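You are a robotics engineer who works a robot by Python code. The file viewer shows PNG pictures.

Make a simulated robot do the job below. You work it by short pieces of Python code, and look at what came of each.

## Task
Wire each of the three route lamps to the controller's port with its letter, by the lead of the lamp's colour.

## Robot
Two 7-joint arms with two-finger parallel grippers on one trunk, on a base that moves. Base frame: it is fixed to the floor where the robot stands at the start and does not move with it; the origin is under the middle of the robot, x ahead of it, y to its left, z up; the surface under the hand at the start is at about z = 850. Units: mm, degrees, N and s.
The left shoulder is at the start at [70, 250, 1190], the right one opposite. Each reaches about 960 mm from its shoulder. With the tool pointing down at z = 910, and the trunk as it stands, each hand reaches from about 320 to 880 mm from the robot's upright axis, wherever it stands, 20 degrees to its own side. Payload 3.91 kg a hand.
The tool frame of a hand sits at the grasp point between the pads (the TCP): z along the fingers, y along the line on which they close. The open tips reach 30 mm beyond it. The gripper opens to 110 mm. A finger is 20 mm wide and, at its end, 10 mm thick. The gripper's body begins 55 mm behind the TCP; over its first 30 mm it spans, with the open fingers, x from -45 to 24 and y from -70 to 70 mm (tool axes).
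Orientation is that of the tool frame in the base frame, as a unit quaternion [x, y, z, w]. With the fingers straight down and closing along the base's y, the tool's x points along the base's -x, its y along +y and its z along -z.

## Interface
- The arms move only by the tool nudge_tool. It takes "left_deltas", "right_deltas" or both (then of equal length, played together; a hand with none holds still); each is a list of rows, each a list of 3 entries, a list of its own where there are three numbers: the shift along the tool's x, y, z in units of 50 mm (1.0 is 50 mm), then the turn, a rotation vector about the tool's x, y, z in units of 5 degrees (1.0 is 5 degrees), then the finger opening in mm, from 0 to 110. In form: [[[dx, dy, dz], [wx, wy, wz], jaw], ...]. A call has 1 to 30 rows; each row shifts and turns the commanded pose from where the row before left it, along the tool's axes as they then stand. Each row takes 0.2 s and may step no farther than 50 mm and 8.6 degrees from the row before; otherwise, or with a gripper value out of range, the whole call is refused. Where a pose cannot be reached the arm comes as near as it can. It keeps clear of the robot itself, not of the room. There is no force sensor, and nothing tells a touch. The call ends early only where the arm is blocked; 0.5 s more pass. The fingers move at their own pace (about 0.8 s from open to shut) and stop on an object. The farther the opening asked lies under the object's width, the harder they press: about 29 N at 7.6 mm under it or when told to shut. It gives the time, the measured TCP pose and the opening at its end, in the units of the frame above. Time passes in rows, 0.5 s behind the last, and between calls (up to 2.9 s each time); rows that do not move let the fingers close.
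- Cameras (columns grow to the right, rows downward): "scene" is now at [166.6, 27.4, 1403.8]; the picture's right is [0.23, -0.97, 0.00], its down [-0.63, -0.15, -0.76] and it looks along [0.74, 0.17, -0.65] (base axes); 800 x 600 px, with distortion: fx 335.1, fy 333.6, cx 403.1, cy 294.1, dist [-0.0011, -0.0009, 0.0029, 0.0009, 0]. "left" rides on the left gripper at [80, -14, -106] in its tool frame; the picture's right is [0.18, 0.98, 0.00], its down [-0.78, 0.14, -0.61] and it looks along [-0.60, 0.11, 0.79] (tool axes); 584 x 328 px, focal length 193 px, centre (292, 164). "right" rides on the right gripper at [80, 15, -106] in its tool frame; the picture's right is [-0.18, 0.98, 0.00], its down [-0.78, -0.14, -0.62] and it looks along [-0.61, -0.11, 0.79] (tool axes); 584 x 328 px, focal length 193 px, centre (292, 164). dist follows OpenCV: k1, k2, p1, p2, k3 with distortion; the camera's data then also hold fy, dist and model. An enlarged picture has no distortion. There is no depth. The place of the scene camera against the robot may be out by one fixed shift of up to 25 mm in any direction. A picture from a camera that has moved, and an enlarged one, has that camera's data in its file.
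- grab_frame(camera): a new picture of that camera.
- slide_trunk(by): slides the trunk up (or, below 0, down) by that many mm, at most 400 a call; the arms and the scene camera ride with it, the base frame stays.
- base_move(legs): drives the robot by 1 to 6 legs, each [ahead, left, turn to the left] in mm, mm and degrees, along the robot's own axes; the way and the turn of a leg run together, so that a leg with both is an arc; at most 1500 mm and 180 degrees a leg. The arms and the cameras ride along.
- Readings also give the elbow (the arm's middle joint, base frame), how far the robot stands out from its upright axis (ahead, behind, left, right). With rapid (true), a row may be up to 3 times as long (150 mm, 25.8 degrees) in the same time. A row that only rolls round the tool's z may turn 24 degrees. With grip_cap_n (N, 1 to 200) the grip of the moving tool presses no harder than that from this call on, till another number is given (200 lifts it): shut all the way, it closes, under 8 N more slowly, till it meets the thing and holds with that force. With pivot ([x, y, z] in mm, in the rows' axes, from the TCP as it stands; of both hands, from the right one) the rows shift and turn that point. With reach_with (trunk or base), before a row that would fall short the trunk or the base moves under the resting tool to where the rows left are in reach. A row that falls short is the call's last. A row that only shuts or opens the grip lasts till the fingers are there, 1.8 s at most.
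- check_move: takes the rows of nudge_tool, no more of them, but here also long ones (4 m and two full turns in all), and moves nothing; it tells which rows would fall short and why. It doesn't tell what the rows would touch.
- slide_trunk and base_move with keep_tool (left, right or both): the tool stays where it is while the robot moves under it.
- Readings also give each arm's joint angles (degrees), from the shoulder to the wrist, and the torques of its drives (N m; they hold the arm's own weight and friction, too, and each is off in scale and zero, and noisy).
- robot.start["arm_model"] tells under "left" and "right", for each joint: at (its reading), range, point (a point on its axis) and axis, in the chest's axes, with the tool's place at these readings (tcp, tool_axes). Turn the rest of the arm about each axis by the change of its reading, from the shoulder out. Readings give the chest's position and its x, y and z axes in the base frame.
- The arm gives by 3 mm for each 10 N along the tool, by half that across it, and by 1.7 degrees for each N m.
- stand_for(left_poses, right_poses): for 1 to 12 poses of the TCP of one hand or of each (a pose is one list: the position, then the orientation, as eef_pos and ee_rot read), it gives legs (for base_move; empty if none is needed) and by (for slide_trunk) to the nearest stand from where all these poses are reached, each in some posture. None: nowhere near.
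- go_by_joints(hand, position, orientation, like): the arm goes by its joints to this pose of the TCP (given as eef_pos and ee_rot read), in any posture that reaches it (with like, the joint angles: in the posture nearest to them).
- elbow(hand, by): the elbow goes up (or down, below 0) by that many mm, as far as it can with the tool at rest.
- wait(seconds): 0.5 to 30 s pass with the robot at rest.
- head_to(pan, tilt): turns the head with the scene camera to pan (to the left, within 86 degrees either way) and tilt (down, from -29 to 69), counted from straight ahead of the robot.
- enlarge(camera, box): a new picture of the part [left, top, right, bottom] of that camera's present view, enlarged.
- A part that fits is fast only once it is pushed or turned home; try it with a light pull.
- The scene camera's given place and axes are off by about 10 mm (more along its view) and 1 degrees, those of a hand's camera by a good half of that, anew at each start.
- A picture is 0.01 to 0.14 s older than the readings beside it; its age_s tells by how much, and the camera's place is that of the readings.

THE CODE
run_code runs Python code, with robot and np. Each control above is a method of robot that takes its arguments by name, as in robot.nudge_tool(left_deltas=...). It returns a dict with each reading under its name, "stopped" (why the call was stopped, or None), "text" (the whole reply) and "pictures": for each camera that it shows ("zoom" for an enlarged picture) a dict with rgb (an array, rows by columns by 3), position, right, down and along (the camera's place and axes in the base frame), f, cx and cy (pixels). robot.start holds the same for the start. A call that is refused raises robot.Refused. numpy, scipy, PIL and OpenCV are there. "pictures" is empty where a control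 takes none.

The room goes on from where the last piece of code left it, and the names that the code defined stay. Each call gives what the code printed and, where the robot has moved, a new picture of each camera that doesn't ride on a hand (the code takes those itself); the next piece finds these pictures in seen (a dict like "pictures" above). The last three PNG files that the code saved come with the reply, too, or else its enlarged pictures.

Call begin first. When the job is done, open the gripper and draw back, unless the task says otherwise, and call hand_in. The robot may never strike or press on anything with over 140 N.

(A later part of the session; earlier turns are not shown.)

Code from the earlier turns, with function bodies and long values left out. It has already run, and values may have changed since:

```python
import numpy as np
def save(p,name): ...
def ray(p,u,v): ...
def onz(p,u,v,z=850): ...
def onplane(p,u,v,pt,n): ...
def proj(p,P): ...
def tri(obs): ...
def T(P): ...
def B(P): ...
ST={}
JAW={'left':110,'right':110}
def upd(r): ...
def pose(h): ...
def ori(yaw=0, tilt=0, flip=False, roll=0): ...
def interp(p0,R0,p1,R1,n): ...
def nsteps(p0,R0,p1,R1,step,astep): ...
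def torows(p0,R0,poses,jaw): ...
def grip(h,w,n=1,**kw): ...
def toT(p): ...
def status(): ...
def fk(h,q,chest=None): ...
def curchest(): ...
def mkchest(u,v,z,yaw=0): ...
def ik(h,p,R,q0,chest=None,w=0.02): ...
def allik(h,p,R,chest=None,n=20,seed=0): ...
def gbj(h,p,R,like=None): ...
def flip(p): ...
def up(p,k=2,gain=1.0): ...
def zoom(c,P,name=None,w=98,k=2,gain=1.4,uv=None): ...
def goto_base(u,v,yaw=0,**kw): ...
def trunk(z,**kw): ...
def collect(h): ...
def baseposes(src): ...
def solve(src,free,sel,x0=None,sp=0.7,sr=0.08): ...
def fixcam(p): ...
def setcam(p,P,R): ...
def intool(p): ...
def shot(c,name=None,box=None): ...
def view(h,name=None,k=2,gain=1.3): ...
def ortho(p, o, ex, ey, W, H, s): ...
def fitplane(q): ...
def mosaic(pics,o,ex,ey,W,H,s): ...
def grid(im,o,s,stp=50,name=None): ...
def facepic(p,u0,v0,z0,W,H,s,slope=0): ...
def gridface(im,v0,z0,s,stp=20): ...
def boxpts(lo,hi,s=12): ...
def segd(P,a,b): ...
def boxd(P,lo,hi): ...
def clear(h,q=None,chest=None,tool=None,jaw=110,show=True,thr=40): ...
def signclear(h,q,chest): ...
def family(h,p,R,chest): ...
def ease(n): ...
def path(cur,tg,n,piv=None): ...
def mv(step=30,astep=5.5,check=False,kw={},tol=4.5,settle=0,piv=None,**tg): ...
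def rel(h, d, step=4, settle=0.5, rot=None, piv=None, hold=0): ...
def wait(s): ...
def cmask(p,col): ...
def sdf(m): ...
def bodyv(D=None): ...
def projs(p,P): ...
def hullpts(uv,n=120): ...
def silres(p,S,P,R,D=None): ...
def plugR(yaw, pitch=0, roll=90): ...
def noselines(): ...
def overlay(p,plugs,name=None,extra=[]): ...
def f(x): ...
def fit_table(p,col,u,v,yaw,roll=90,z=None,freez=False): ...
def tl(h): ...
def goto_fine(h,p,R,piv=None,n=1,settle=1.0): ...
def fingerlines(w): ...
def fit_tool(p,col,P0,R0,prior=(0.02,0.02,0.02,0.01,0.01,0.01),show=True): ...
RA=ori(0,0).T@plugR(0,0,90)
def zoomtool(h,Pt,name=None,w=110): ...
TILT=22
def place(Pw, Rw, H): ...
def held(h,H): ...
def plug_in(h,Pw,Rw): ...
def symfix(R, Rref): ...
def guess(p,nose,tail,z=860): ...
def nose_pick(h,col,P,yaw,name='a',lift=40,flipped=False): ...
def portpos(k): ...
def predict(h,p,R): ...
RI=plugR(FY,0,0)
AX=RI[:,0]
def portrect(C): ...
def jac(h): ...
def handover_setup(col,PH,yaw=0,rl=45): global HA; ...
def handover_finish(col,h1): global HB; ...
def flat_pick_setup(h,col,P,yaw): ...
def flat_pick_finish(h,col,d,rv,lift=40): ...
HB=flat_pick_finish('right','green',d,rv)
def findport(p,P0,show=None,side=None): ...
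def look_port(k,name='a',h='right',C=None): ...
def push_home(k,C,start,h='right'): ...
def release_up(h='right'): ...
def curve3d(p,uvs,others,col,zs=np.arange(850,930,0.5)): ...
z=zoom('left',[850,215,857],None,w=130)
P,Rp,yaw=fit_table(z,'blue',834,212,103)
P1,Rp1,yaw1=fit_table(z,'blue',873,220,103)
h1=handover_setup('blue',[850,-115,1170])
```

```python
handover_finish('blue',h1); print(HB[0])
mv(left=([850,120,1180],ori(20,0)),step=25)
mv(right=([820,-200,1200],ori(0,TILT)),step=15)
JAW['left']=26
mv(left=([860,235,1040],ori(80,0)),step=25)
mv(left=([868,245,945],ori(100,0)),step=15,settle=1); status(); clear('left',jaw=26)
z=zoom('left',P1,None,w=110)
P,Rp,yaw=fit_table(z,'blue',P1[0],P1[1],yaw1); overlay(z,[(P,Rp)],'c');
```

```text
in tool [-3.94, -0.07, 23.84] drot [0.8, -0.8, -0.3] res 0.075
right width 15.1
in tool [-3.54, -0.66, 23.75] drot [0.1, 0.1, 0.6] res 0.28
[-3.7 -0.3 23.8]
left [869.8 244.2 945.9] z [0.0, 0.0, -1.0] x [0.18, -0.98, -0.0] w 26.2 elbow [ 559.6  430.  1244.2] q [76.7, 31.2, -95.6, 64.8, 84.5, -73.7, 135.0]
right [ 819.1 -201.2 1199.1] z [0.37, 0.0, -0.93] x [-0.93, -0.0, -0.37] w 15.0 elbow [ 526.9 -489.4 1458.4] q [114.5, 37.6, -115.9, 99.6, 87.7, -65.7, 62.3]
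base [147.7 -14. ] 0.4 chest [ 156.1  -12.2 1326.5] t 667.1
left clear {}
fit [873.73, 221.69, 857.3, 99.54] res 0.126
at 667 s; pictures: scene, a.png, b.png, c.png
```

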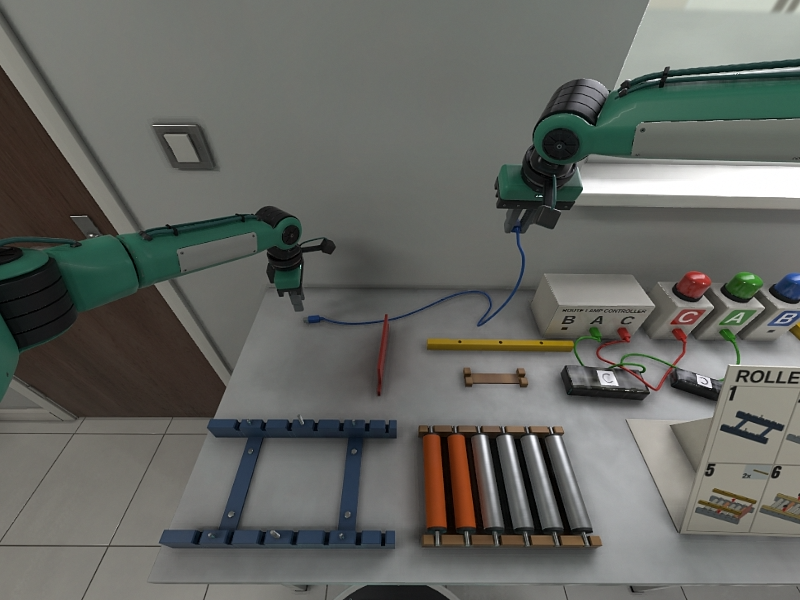

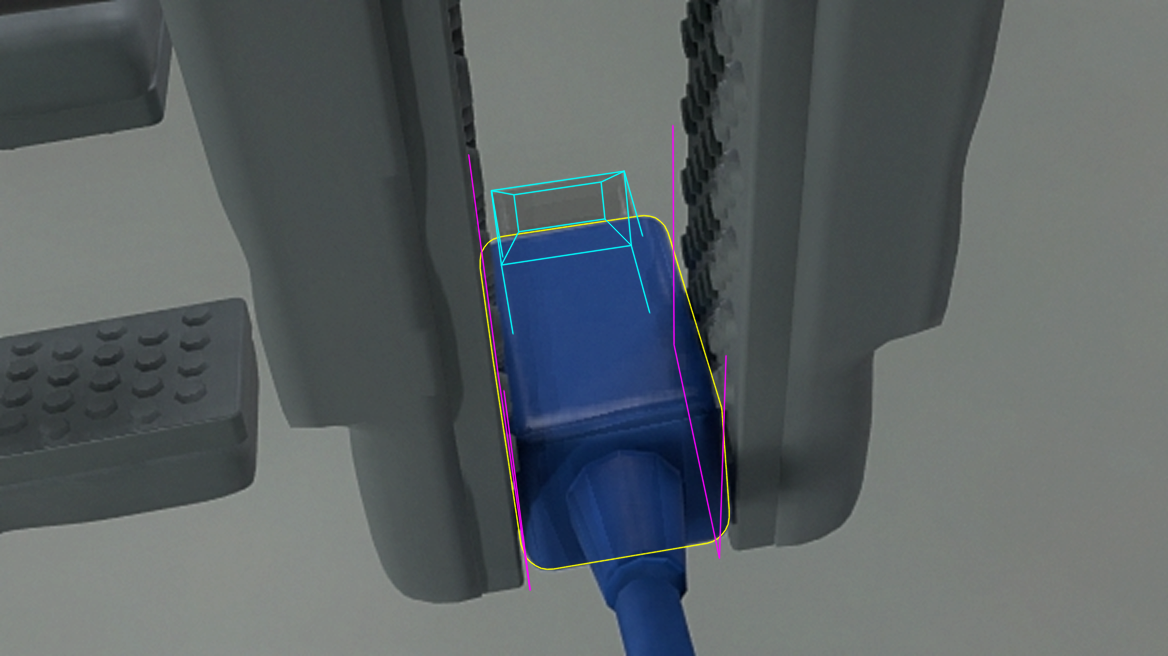

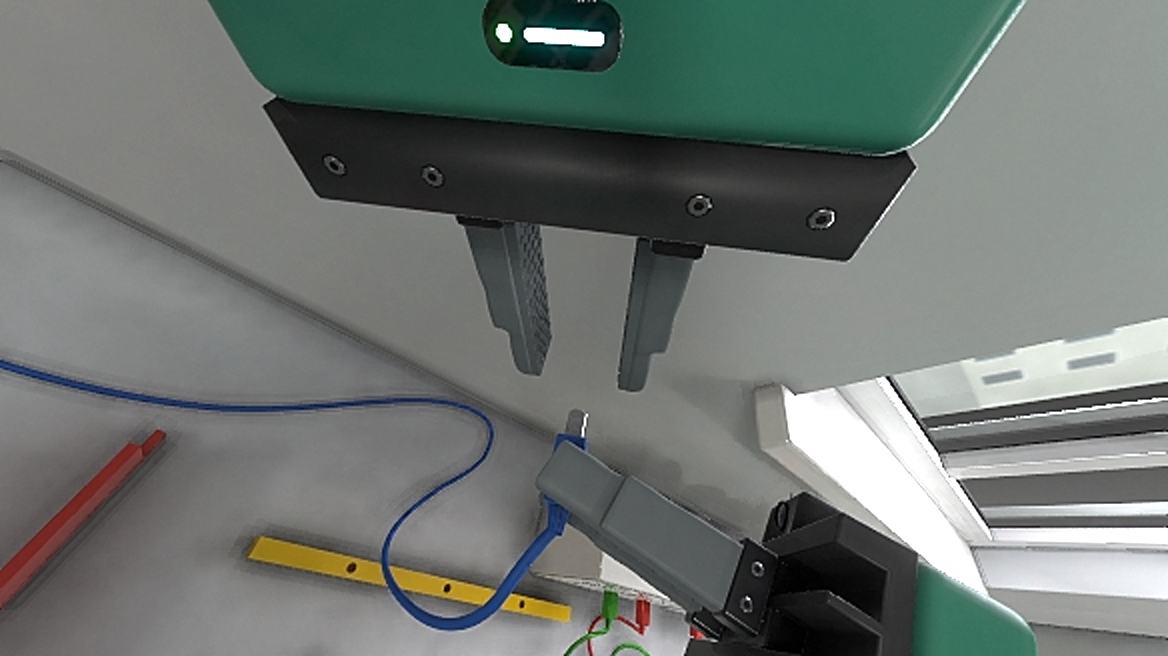

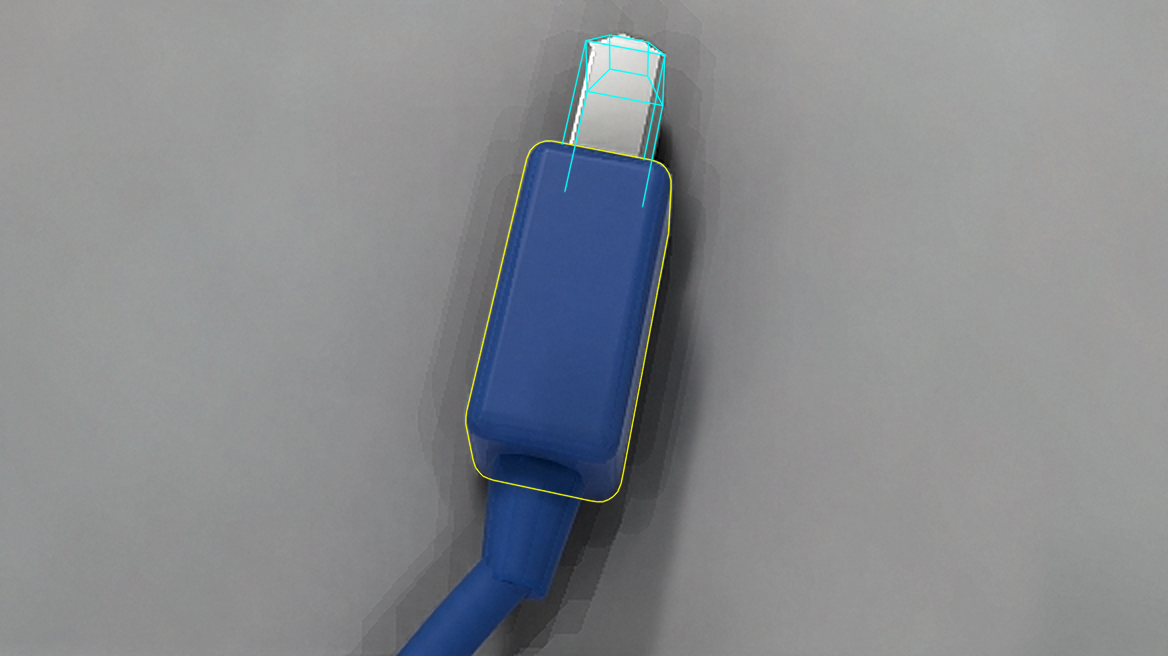

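```python
HA=nose_pick('left','blue',P,yaw,lift=25)
mv(left=([900,200,1060],ori(80,0)),right=([860,-260,1240],ori(0,TILT)),step=12)
mv(left=([905,150,1240],ori(50,0)),right=([880,-330,1290],ori(0,TILT)),step=12,settle=0.5); zoom('scene',[880,-50,950],'b',w=330,k=1,gain=1.3); clear('left',jaw=8); clear('right',jaw=16); status()
```

```text
at [870.7 246.5 889.4] err [ 1.3 -0.9  1.4] [0.14, 0.06, 0.07]
fit [873.17, 222.45, 856.14, 99.13] res 0.072
plug in tool [24.2  1.5 33.2]
width 7.2
in tool [24.52, 0.06, 23.89] drot [-3.6, -0.8, -0.9] res 0.043
left clear {'wall-body': 19}
right clear {}
left [ 903.4  152.1 1239.7] z [-0.0, -0.01, -1.0] x [-0.64, -0.77, 0.01] w 7.2 elbow [ 595.8  364.3 1382.6] q [96.6, 20.9, -86.9, 58.8, 92.6, -97.7, 88.2]
right [ 880.1 -332.1 1288.9] z [0.37, 0.0, -0.93] x [-0.93, -0.0, -0.37] w 15.0 elbow [ 490.  -531.5 1464.1] q [116.8, 44.9, -111.9, 83.7, 95.7, -72.1, 37.4]
base [147.7 -14. ] 0.4 chest [ 156.7  -12.9 1336.3] t 683.4
at 683 s; pictures: scene, a.png, b.png
```

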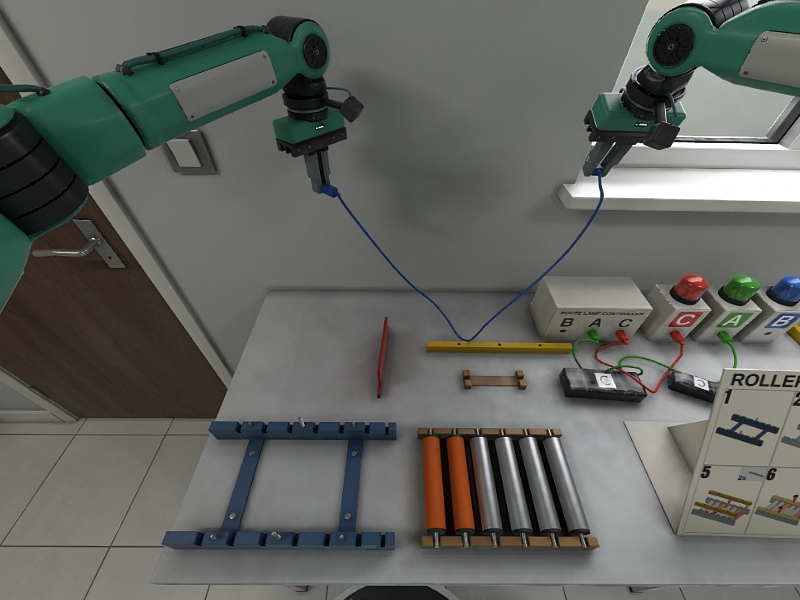

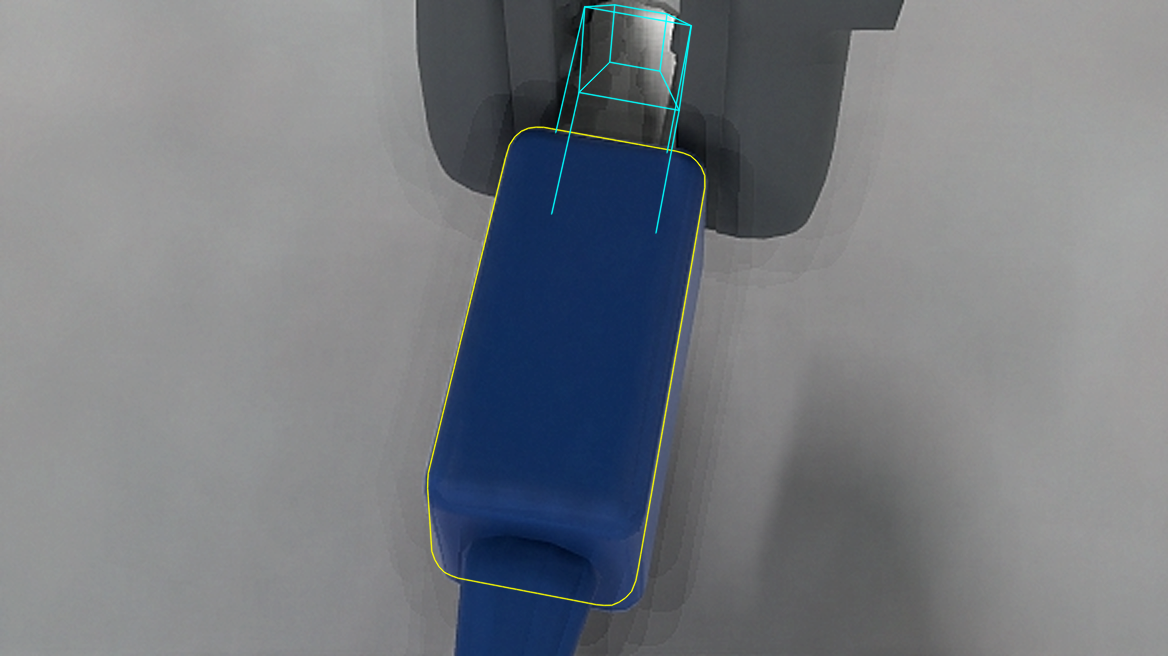

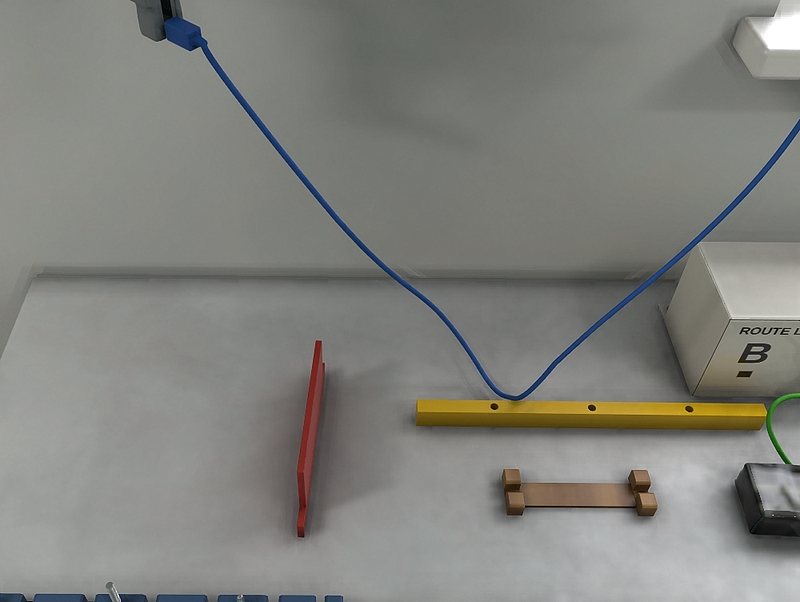

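```python
HA=(np.array([24.6,-0.3,24.0]),RA)
trunk(1470)
mv(left=([790,130,1460],ori(15,5)),right=([750,-390,1460],ori(0,TILT)),step=15,settle=1); status()
preR,RpR=place(portpos('lB')-AX*43,RI,HB); print(preR)
for bu,bv,cz in((185,-480,1470),(185,-520,1470),(170,-540,1470),(200,-500,1490)):
    ch=mkchest(bu+6,bv,cz)
    print((bu,bv,cz),round(np.hypot(424-bu,-810-bv)),[(int(fk('right',q,ch)[2][3][2]),int(q[3]),int(signclear('right',q,ch))) for q in family('right',preR,RpR,ch)])
    print('   cB',[(int(fk('right',q,ch)[2][3][2]),int(q[3]),int(signclear('right',q,ch))) for q in family('right',place(portpos('cB')-AX*38,RI,HB)[0],RpR,ch)])
```

```text
left [ 792.7  129.6 1460.9] z [0.09, 0.02, -1.0] x [-0.96, -0.26, -0.09] w 7.2 elbow [ 563.8  421.4 1555.4] q [103.4, 29.8, -82.6, 86.3, 96.0, -102.9, 72.3]
right [ 749.2 -390.1 1461.5] z [0.38, -0.0, -0.92] x [-0.92, 0.01, -0.38] w 15.0 elbow [ 377.4 -613.9 1582.4] q [127.7, 63.9, -111.6, 105.9, 94.2, -80.8, 41.0]
base [147.7 -14. ] 0.4 chest [ 155.8  -14.2 1471. ] t 689.8
[ 795.4 -889.   911. ]
(185, -480, 1470) 407 [(1223, 77, -3), (1321, 77, 26), (1356, 77, 35), (1380, 77, 42)]
   cB [(1168, 59, -35), (1255, 59, 25), (1302, 59, 43), (1360, 59, 53)]
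(185, -520, 1470) 376 [(1212, 80, 4), (1312, 80, 31), (1348, 80, 40), (1374, 80, 46)]
   cB [(1179, 52, -28), (1257, 52, 24), (1301, 52, 40), (1355, 52, 49)]
(170, -540, 1470) 371 [(1206, 78, 5), (1307, 78, 31), (1345, 78, 40), (1374, 78, 46)]
   cB [(1196, 44, -22), (1262, 44, 18), (1299, 44, 32), (1343, 44, 40)]
(200, -500, 1490) 382 [(1232, 78, 2), (1326, 78, 31), (1357, 78, 40), (1379, 78, 45)]
   cB [(1184, 55, -25), (1264, 55, 29), (1307, 55, 45), (1362, 55, 54)]
at 690 s; pictures: scene
```

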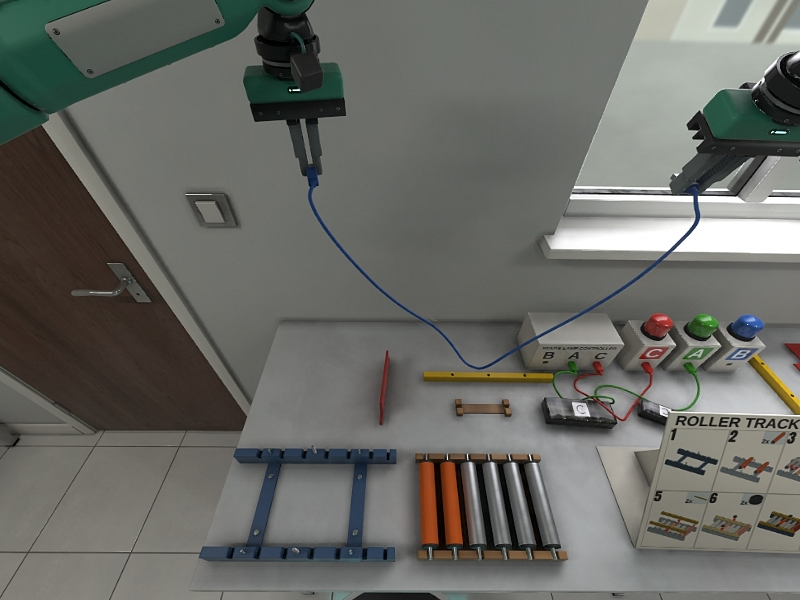

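```python
Sx=shot('scene'); print([onz(Sx,478,367,z_) for z_ in(1040,1070,1100)])
mv(left=([795,130,1460],ori(5,5)),right=([765,-375,1460],ori(0,TILT)),step=15)
goto_base(185,-505); wait(2); status()
Sx=shot('scene'); Vl=view('left','a')
```

```text
[array([ 721.8, -174.2, 1040. ]), array([ 702.7, -166.6, 1070. ]), array([ 683.5, -159. , 1100. ])]
left [ 828.2 -367.8 1460.7] z [0.09, 0.01, -1.0] x [-0.99, -0.08, -0.09] w 7.2 elbow [ 601.3  -74.8 1550.4] q [102.7, 30.0, -81.8, 86.2, 95.6, -102.8, 61.9]
right [ 796.4 -874.7 1461.2] z [0.38, -0.01, -0.93] x [-0.93, 0.0, -0.38] w 15.0 elbow [  425.2 -1097.4  1589.5] q [126.2, 60.5, -111.1, 103.6, 94.4, -79.9, 41.5]
base [ 184.6 -505.1] -0.4 chest [ 190.4 -508.  1470.6] t 696.4
at 696 s; pictures: scene, a.png
```

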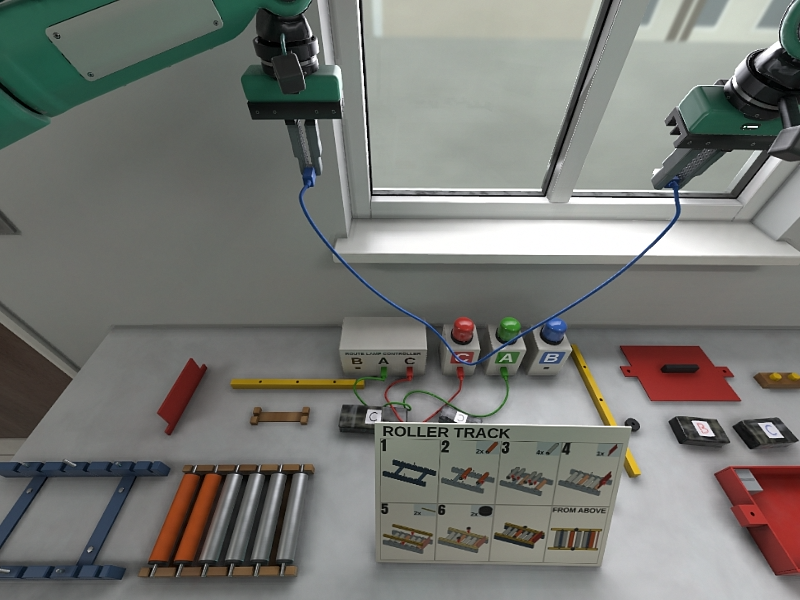

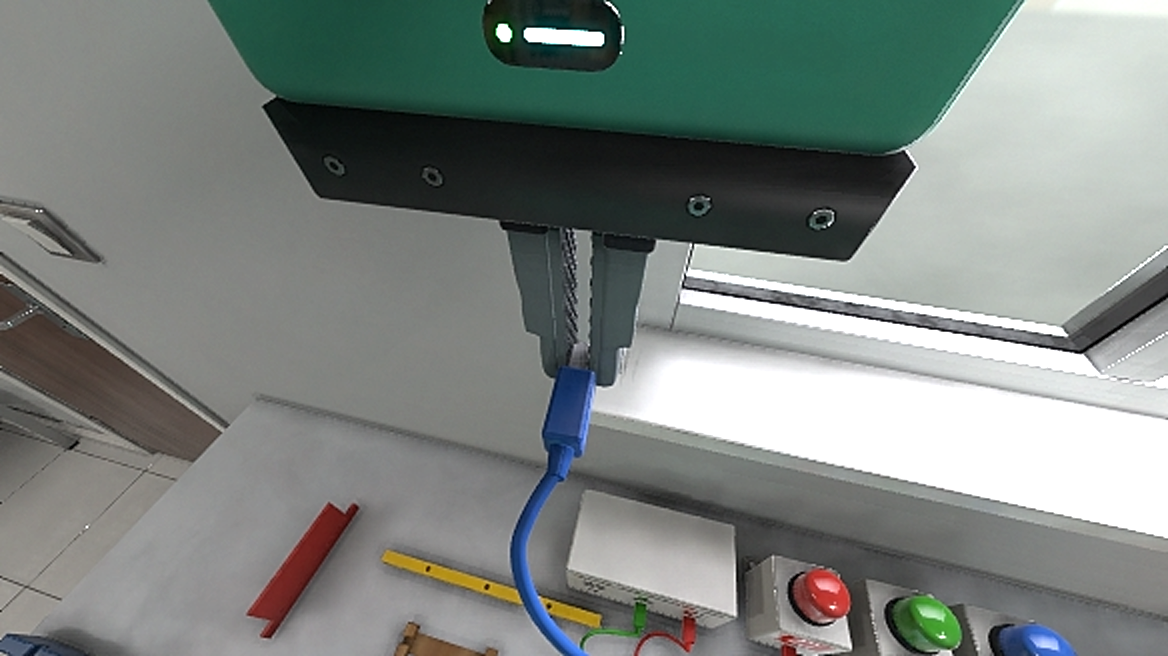

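```python
mv(left=([815,-385,1290],ori(0,0)),right=([preR[0],preR[1],1250],RpR),step=15,settle=0.5)
mv(left=([815,-385,1200],ori(0,0)),right=([preR[0],preR[1],1080],RpR),step=12,settle=0.5); clear('right',jaw=16); clear('left',jaw=8)
print(predict('right',[preR[0],preR[1],985],RpR),predict('right',preR,RpR)); status(); view('right','a');
```

```text
right clear {}
left clear {}
{'lamps-fing': 35} {'lamps-body': 34, 'lamps-fing': 35}
left [ 813.6 -385.2 1198. ] z [-0.0, -0.0, -1.0] x [-1.0, -0.0, 0.0] w 7.2 elbow [ 608.8  -74.6 1424.6] q [82.0, 30.4, -90.9, 90.0, 83.0, -84.7, 60.2]
right [ 797.2 -888.3 1079.3] z [0.38, 0.01, -0.93] x [-0.93, -0.02, -0.38] w 15.0 elbow [  479.4 -1088.5  1456.9] q [88.7, 57.7, -121.9, 98.9, 61.6, -42.7, 55.9]
base [ 184.6 -505.1] -0.4 chest [ 189.4 -508.4 1473.6] t 705.1
at 705 s; pictures: scene, a.png
```

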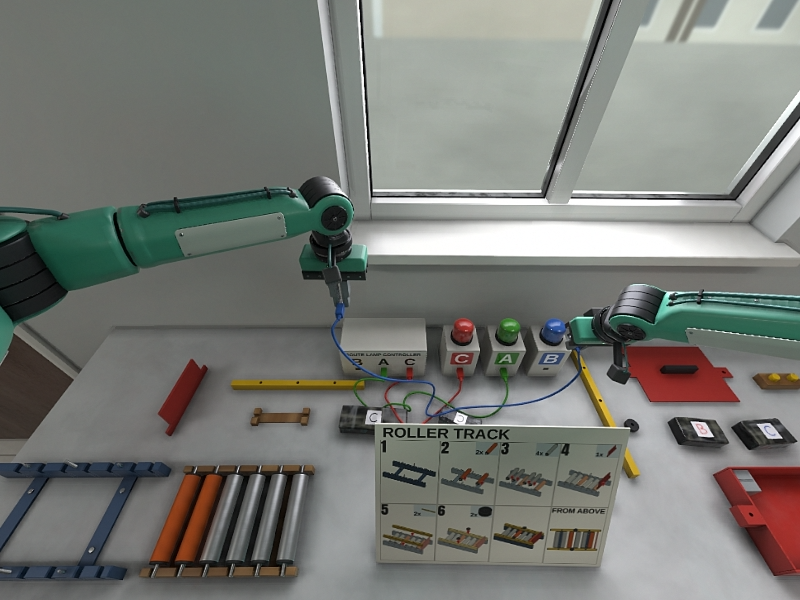

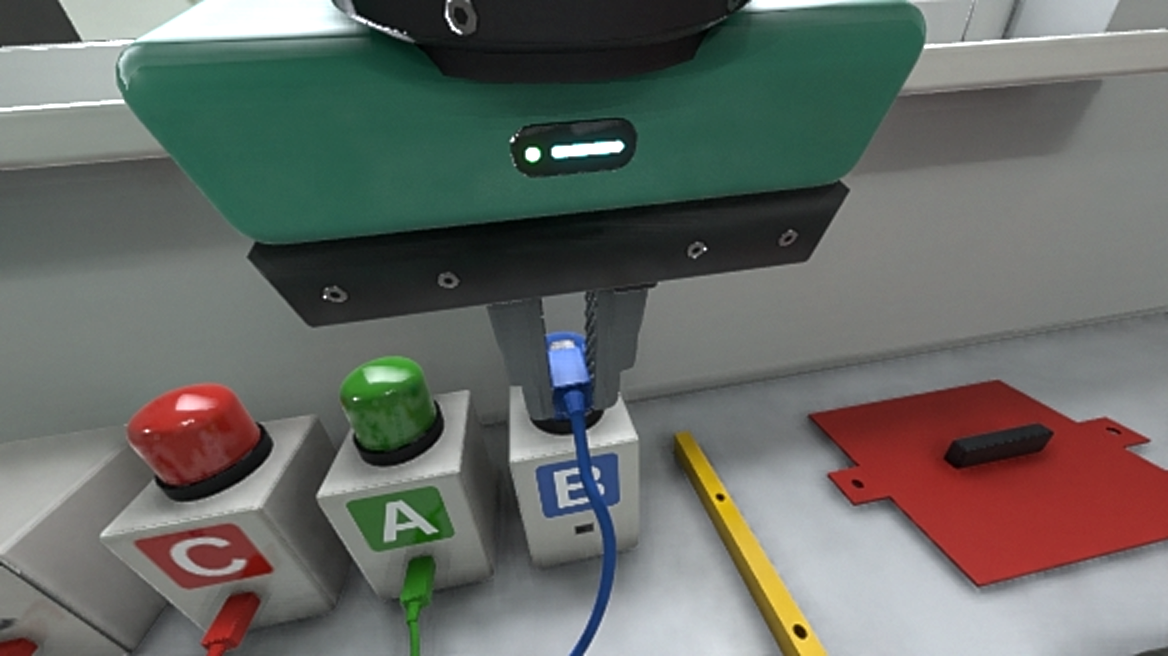

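```python
mv(right=([preR[0],preR[1],985],RpR),step=12); clear('right',jaw=16); print(predict('right',preR,RpR))
mv(right=(preR,RpR),step=10,settle=1.5); clear('right',jaw=16)
d,C=look_port('lB','a'); view('right','b'); print(ST['right_joint torques']); status()
```

```text
right clear {'lamps-fing': 36}
{'lamps-body': 34, 'lamps-fing': 35}
right clear {'sign-fore': 40, 'lamps-body': 36, 'lamps-fing': 36}
port [850.79, -888.52, 890.9] size 13.0 9.08
tip-port [-15.36, 1.17, -1.18] ypr [ 1.4 -0.1  0.1] w 15.0
[20.0, 5.55, 6.17, 0.12, -0.1, 0.27, 0.06]
left [ 813.7 -385.  1198. ] z [-0.0, -0.01, -1.0] x [-1.0, -0.0, 0.0] w 7.2 elbow [ 608.5  -73.9 1420.6] q [82.1, 30.4, -90.8, 90.1, 83.1, -84.9, 60.3]
right [ 795.7 -888.6  909.5] z [0.38, 0.01, -0.93] x [-0.93, -0.02, -0.38] w 15.0 elbow [  516.4 -1036.9  1362.5] q [69.4, 46.4, -121.0, 79.0, 51.1, -28.4, 63.7]
base [ 184.6 -505.1] -0.4 chest [ 189.8 -508.4 1473. ] t 710.8
at 711 s; pictures: scene, a.png, b.png
```

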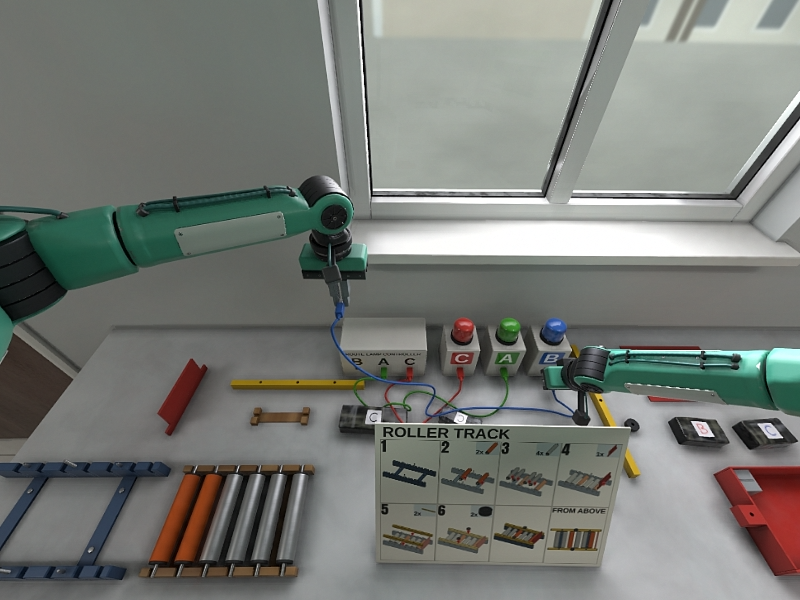

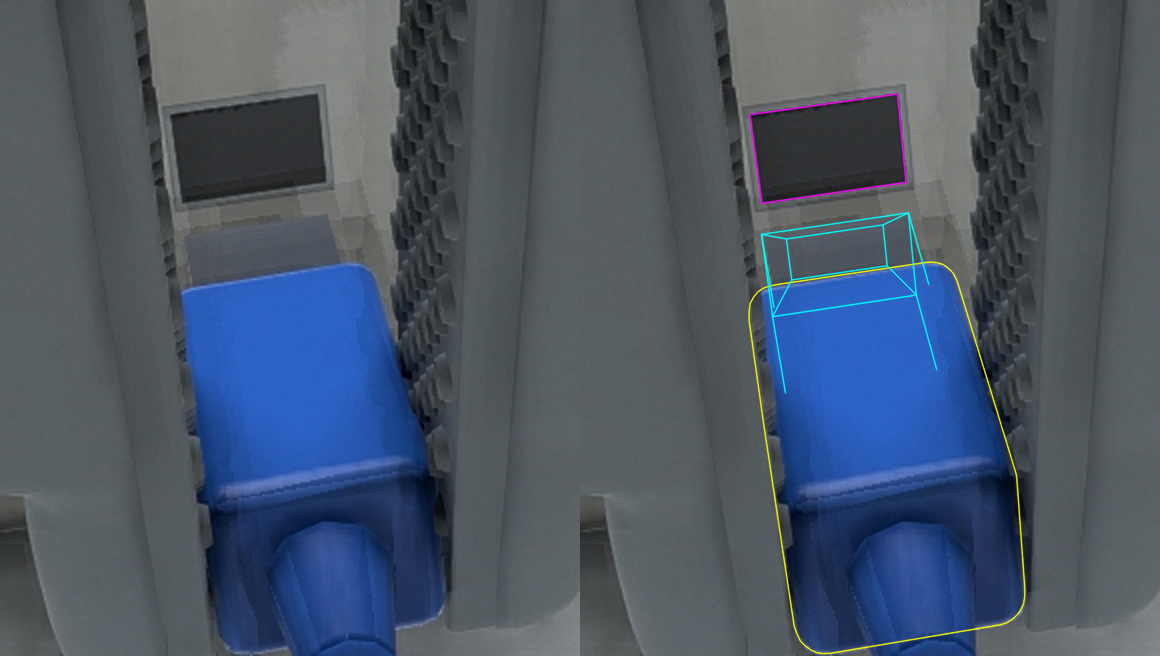

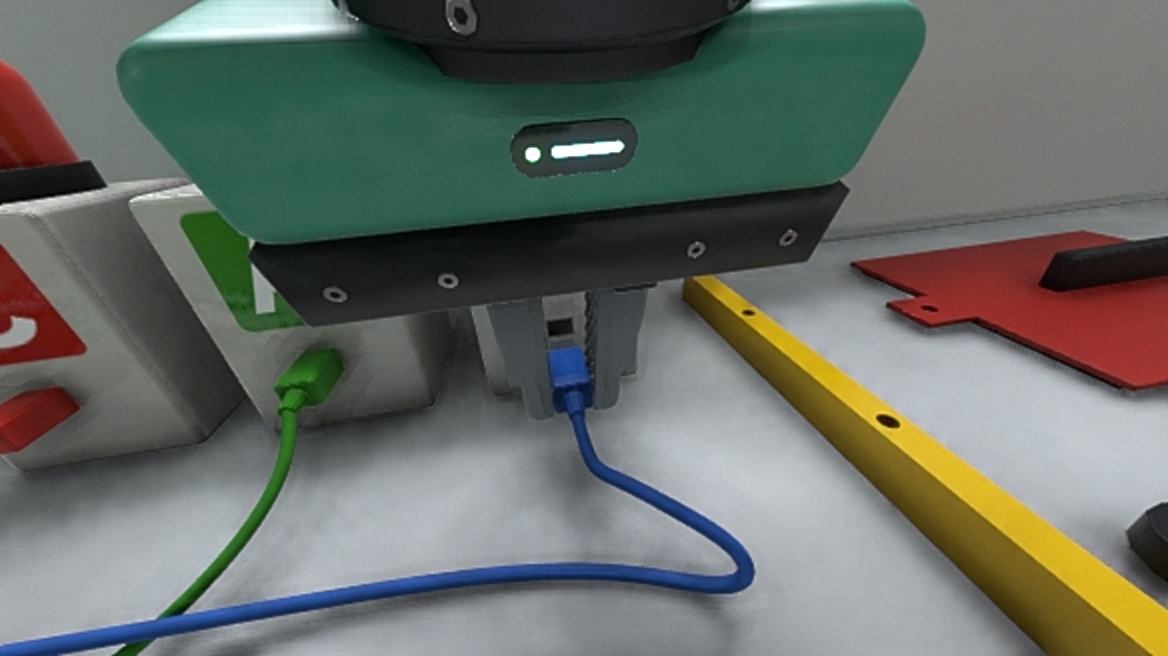

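```python
rel('right',RI@(np.array([-4.5,0,-0.1])-d),settle=1)
d,C=look_port('lB','a')
```

```text
port [850.77, -887.56, 890.07] size 11.29 5.08
tip-port [-4.44, -1.2, -0.67] ypr [ 1.4 -0.1  0. ] w 15.0
at 713 s; pictures: scene, a.png
```

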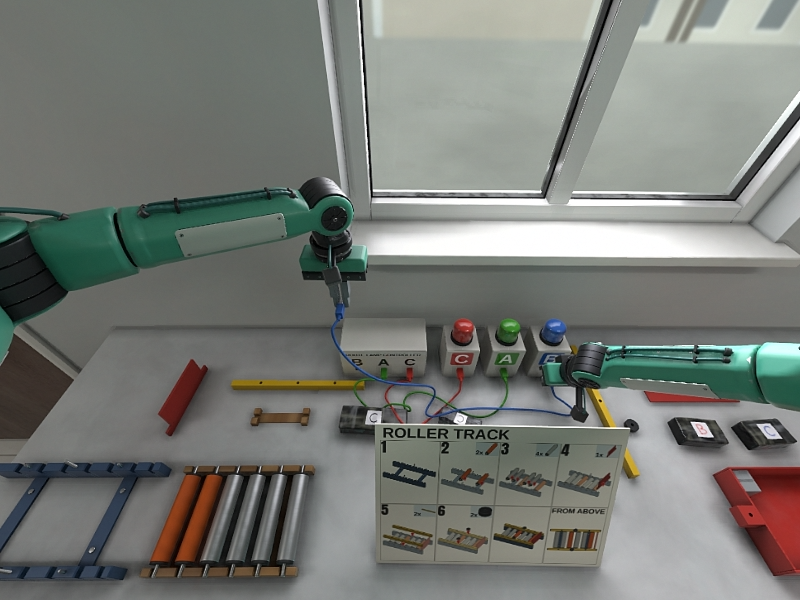

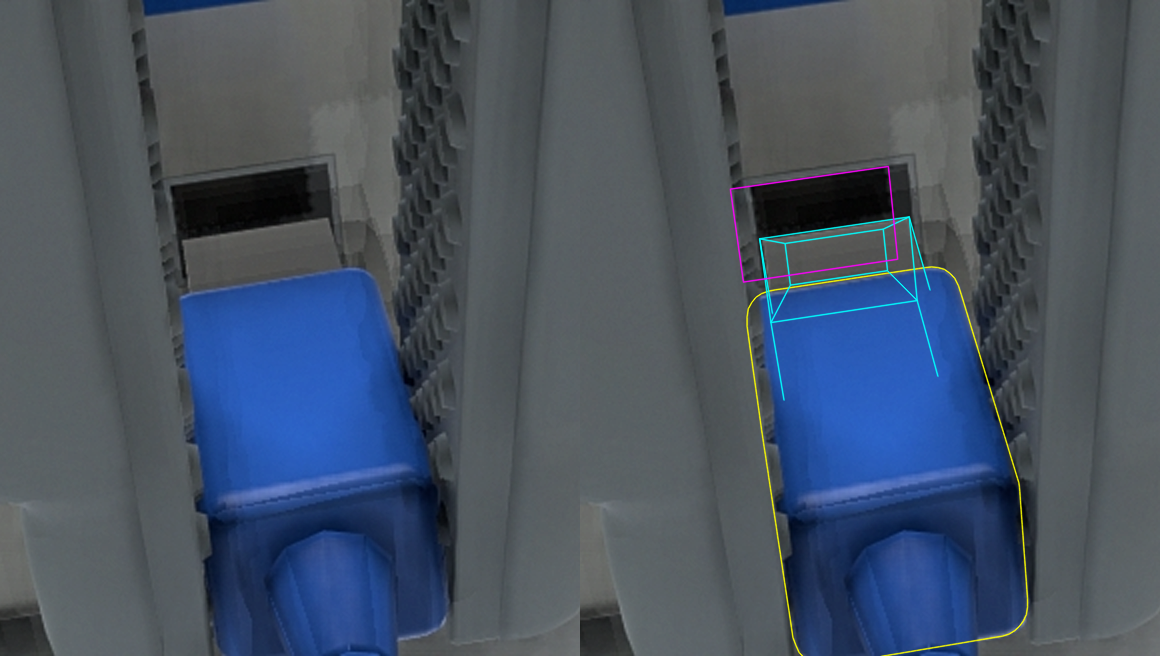

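```python
status()
print(C,HB,HA)
C=C+np.array([0,-1.6,0])
d,C=look_port('lB','a',C=C)
print(d,C)
```

```text
left [ 813.7 -385.  1198. ] z [-0.0, -0.01, -1.0] x [-1.0, -0.0, 0.0] w 7.2 elbow [ 608.1  -71.6 1426.5] q [81.9, 30.4, -90.9, 90.0, 83.0, -84.7, 60.3]
right [ 806.5 -889.6  909.7] z [0.38, 0.01, -0.93] x [-0.93, -0.02, -0.38] w 15.0 elbow [  524.9 -1028.3  1365.6] q [70.1, 44.9, -122.2, 76.7, 53.8, -27.2, 62.2]
base [ 184.6 -505.1] -0.4 chest [ 190.7 -506.4 1475.9] t 712.8
[ 850.8 -887.6  890.1] (array([-3.7, -0.3, 23.8]), array([[-0.9,  0. , -0.4],
       [ 0. ,  1. ,  0. ],
       [ 0.4,  0. , -0.9]])) (array([24.6, -0.3, 24. ]), array([[-1.,  0.,  0.],
       [ 0.,  0., -1.],
       [ 0., -1., -0.]]))
tip-port [-4.4, 0.4, -0.67] ypr [ 1.4 -0.1  0. ] w 15.0
[-4.4  0.4 -0.7] [ 850.8 -889.2  890.1]
at 713 s; pictures: a.png
```

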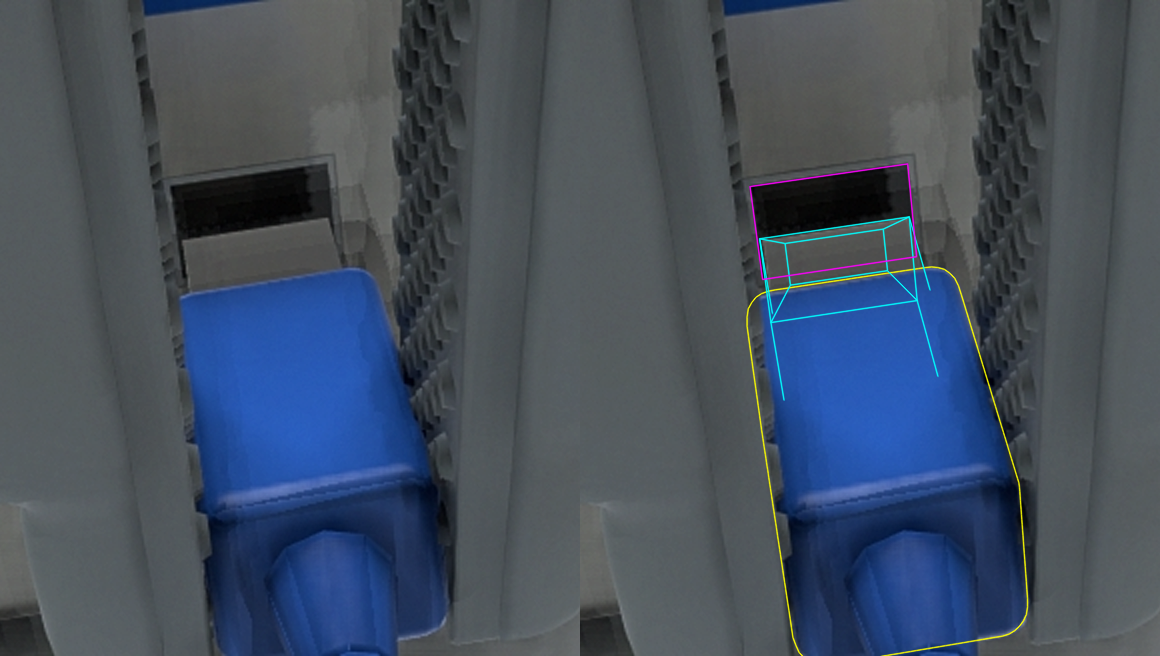

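```python
rel('right',RI@np.array([2.5,-0.3,0.5]),settle=0.6)
d,_=look_port('lB','b',C=C)
rel('right',RI@np.array([7,0,0]),step=1.5,settle=0.7)
d,_=look_port('lB','a',C=C); print(ST['right_joint torques'])
```

```text
tip-port [-2.66, -0.55, -0.85] ypr [ 1.4 -0.1  0. ] w 15.0
tip-port [4.6, -0.04, -0.15] ypr [1.4 0.  0. ] w 15.0
[22.18, 5.18, 5.92, -0.44, -0.25, 0.34, 0.04]
at 716 s; pictures: scene, b.png, a.png
```

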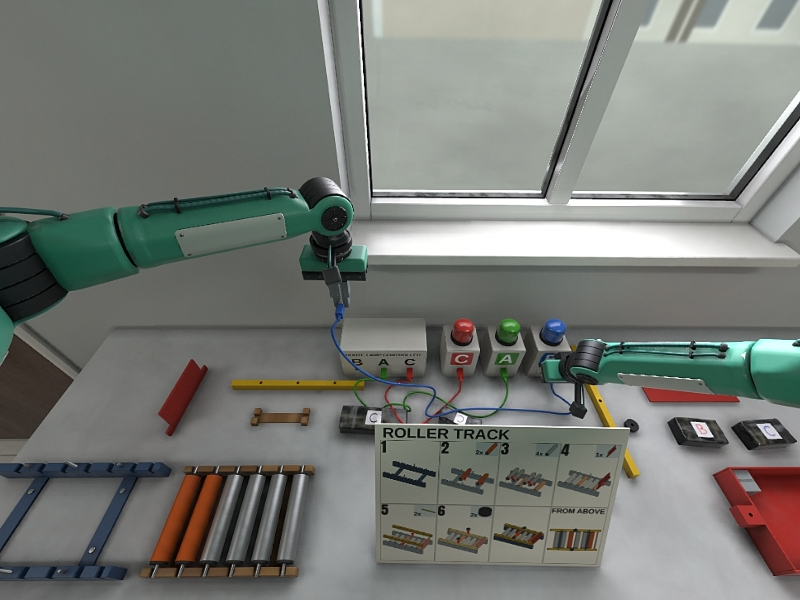

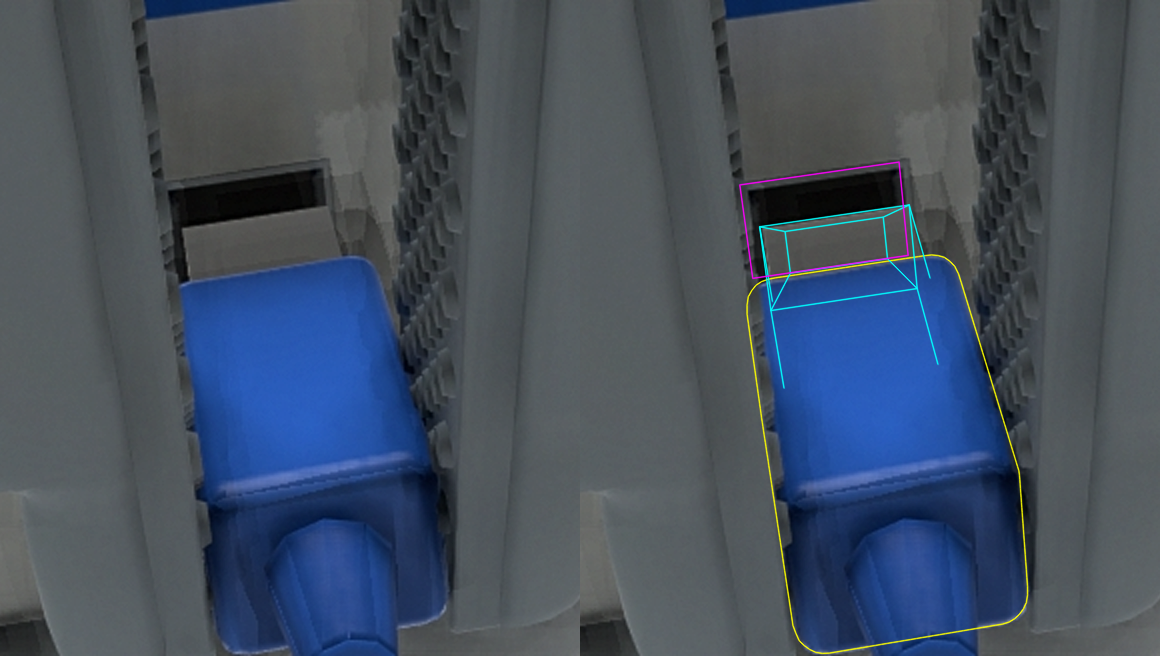

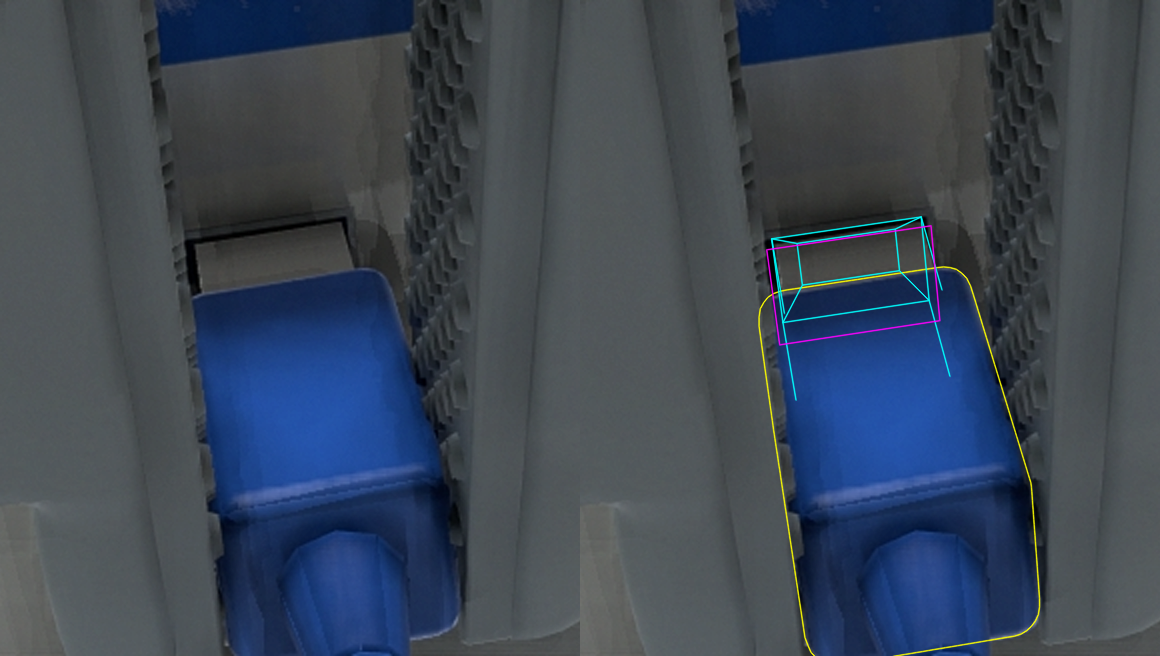

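```python
push_home('lB',C,5.0)
d,_=look_port('lB','c',C=C)
```

```text
tip-port [7.23, -0.29, 0.02] ypr [1.4 0.2 0.1] w 15.0
 cmd 10.0 [23.81, 5.36, 7.59, -0.5, -0.51, 0.4, 0.04]
tip-port [9.25, -0.02, 0.49] ypr [1.4 0.5 0. ] w 15.0
 cmd 14.0 [26.49, 4.63, 9.35, -2.24, -0.81, 1.04, -0.03]
tip-port [12.63, -0.2, -0.33] ypr [1.4 0.4 0. ] w 15.0
 cmd 17.0 [26.57, 5.1, 8.25, -1.93, -0.78, 1.07, 0.1]
tip-port [15.03, -0.89, 0.05] ypr [ 1.3  0.6 -0.1] w 15.0
 cmd 20.0 [28.05, 3.81, 9.36, -3.28, -0.85, 1.4, -0.05]
tip-port [14.62, -0.28, 0.4] ypr [1.4 0.7 0.1] w 15.0
 cmd 22.5 [29.71, 3.4, 10.62, -4.26, -1.09, 1.86, -0.07]
tip-port [13.82, -0.96, 0.75] ypr [ 1.4 -0.1  0. ] w 15.0
 pull [18.48, 6.88, 4.5, 1.7, 0.16, -0.3, 0.08]
tip-port [14.51, -0.79, 0.46] ypr [1.4 0.  0. ] w 15.0
at 728 s; pictures: scene, a.png, b.png, c.png
```

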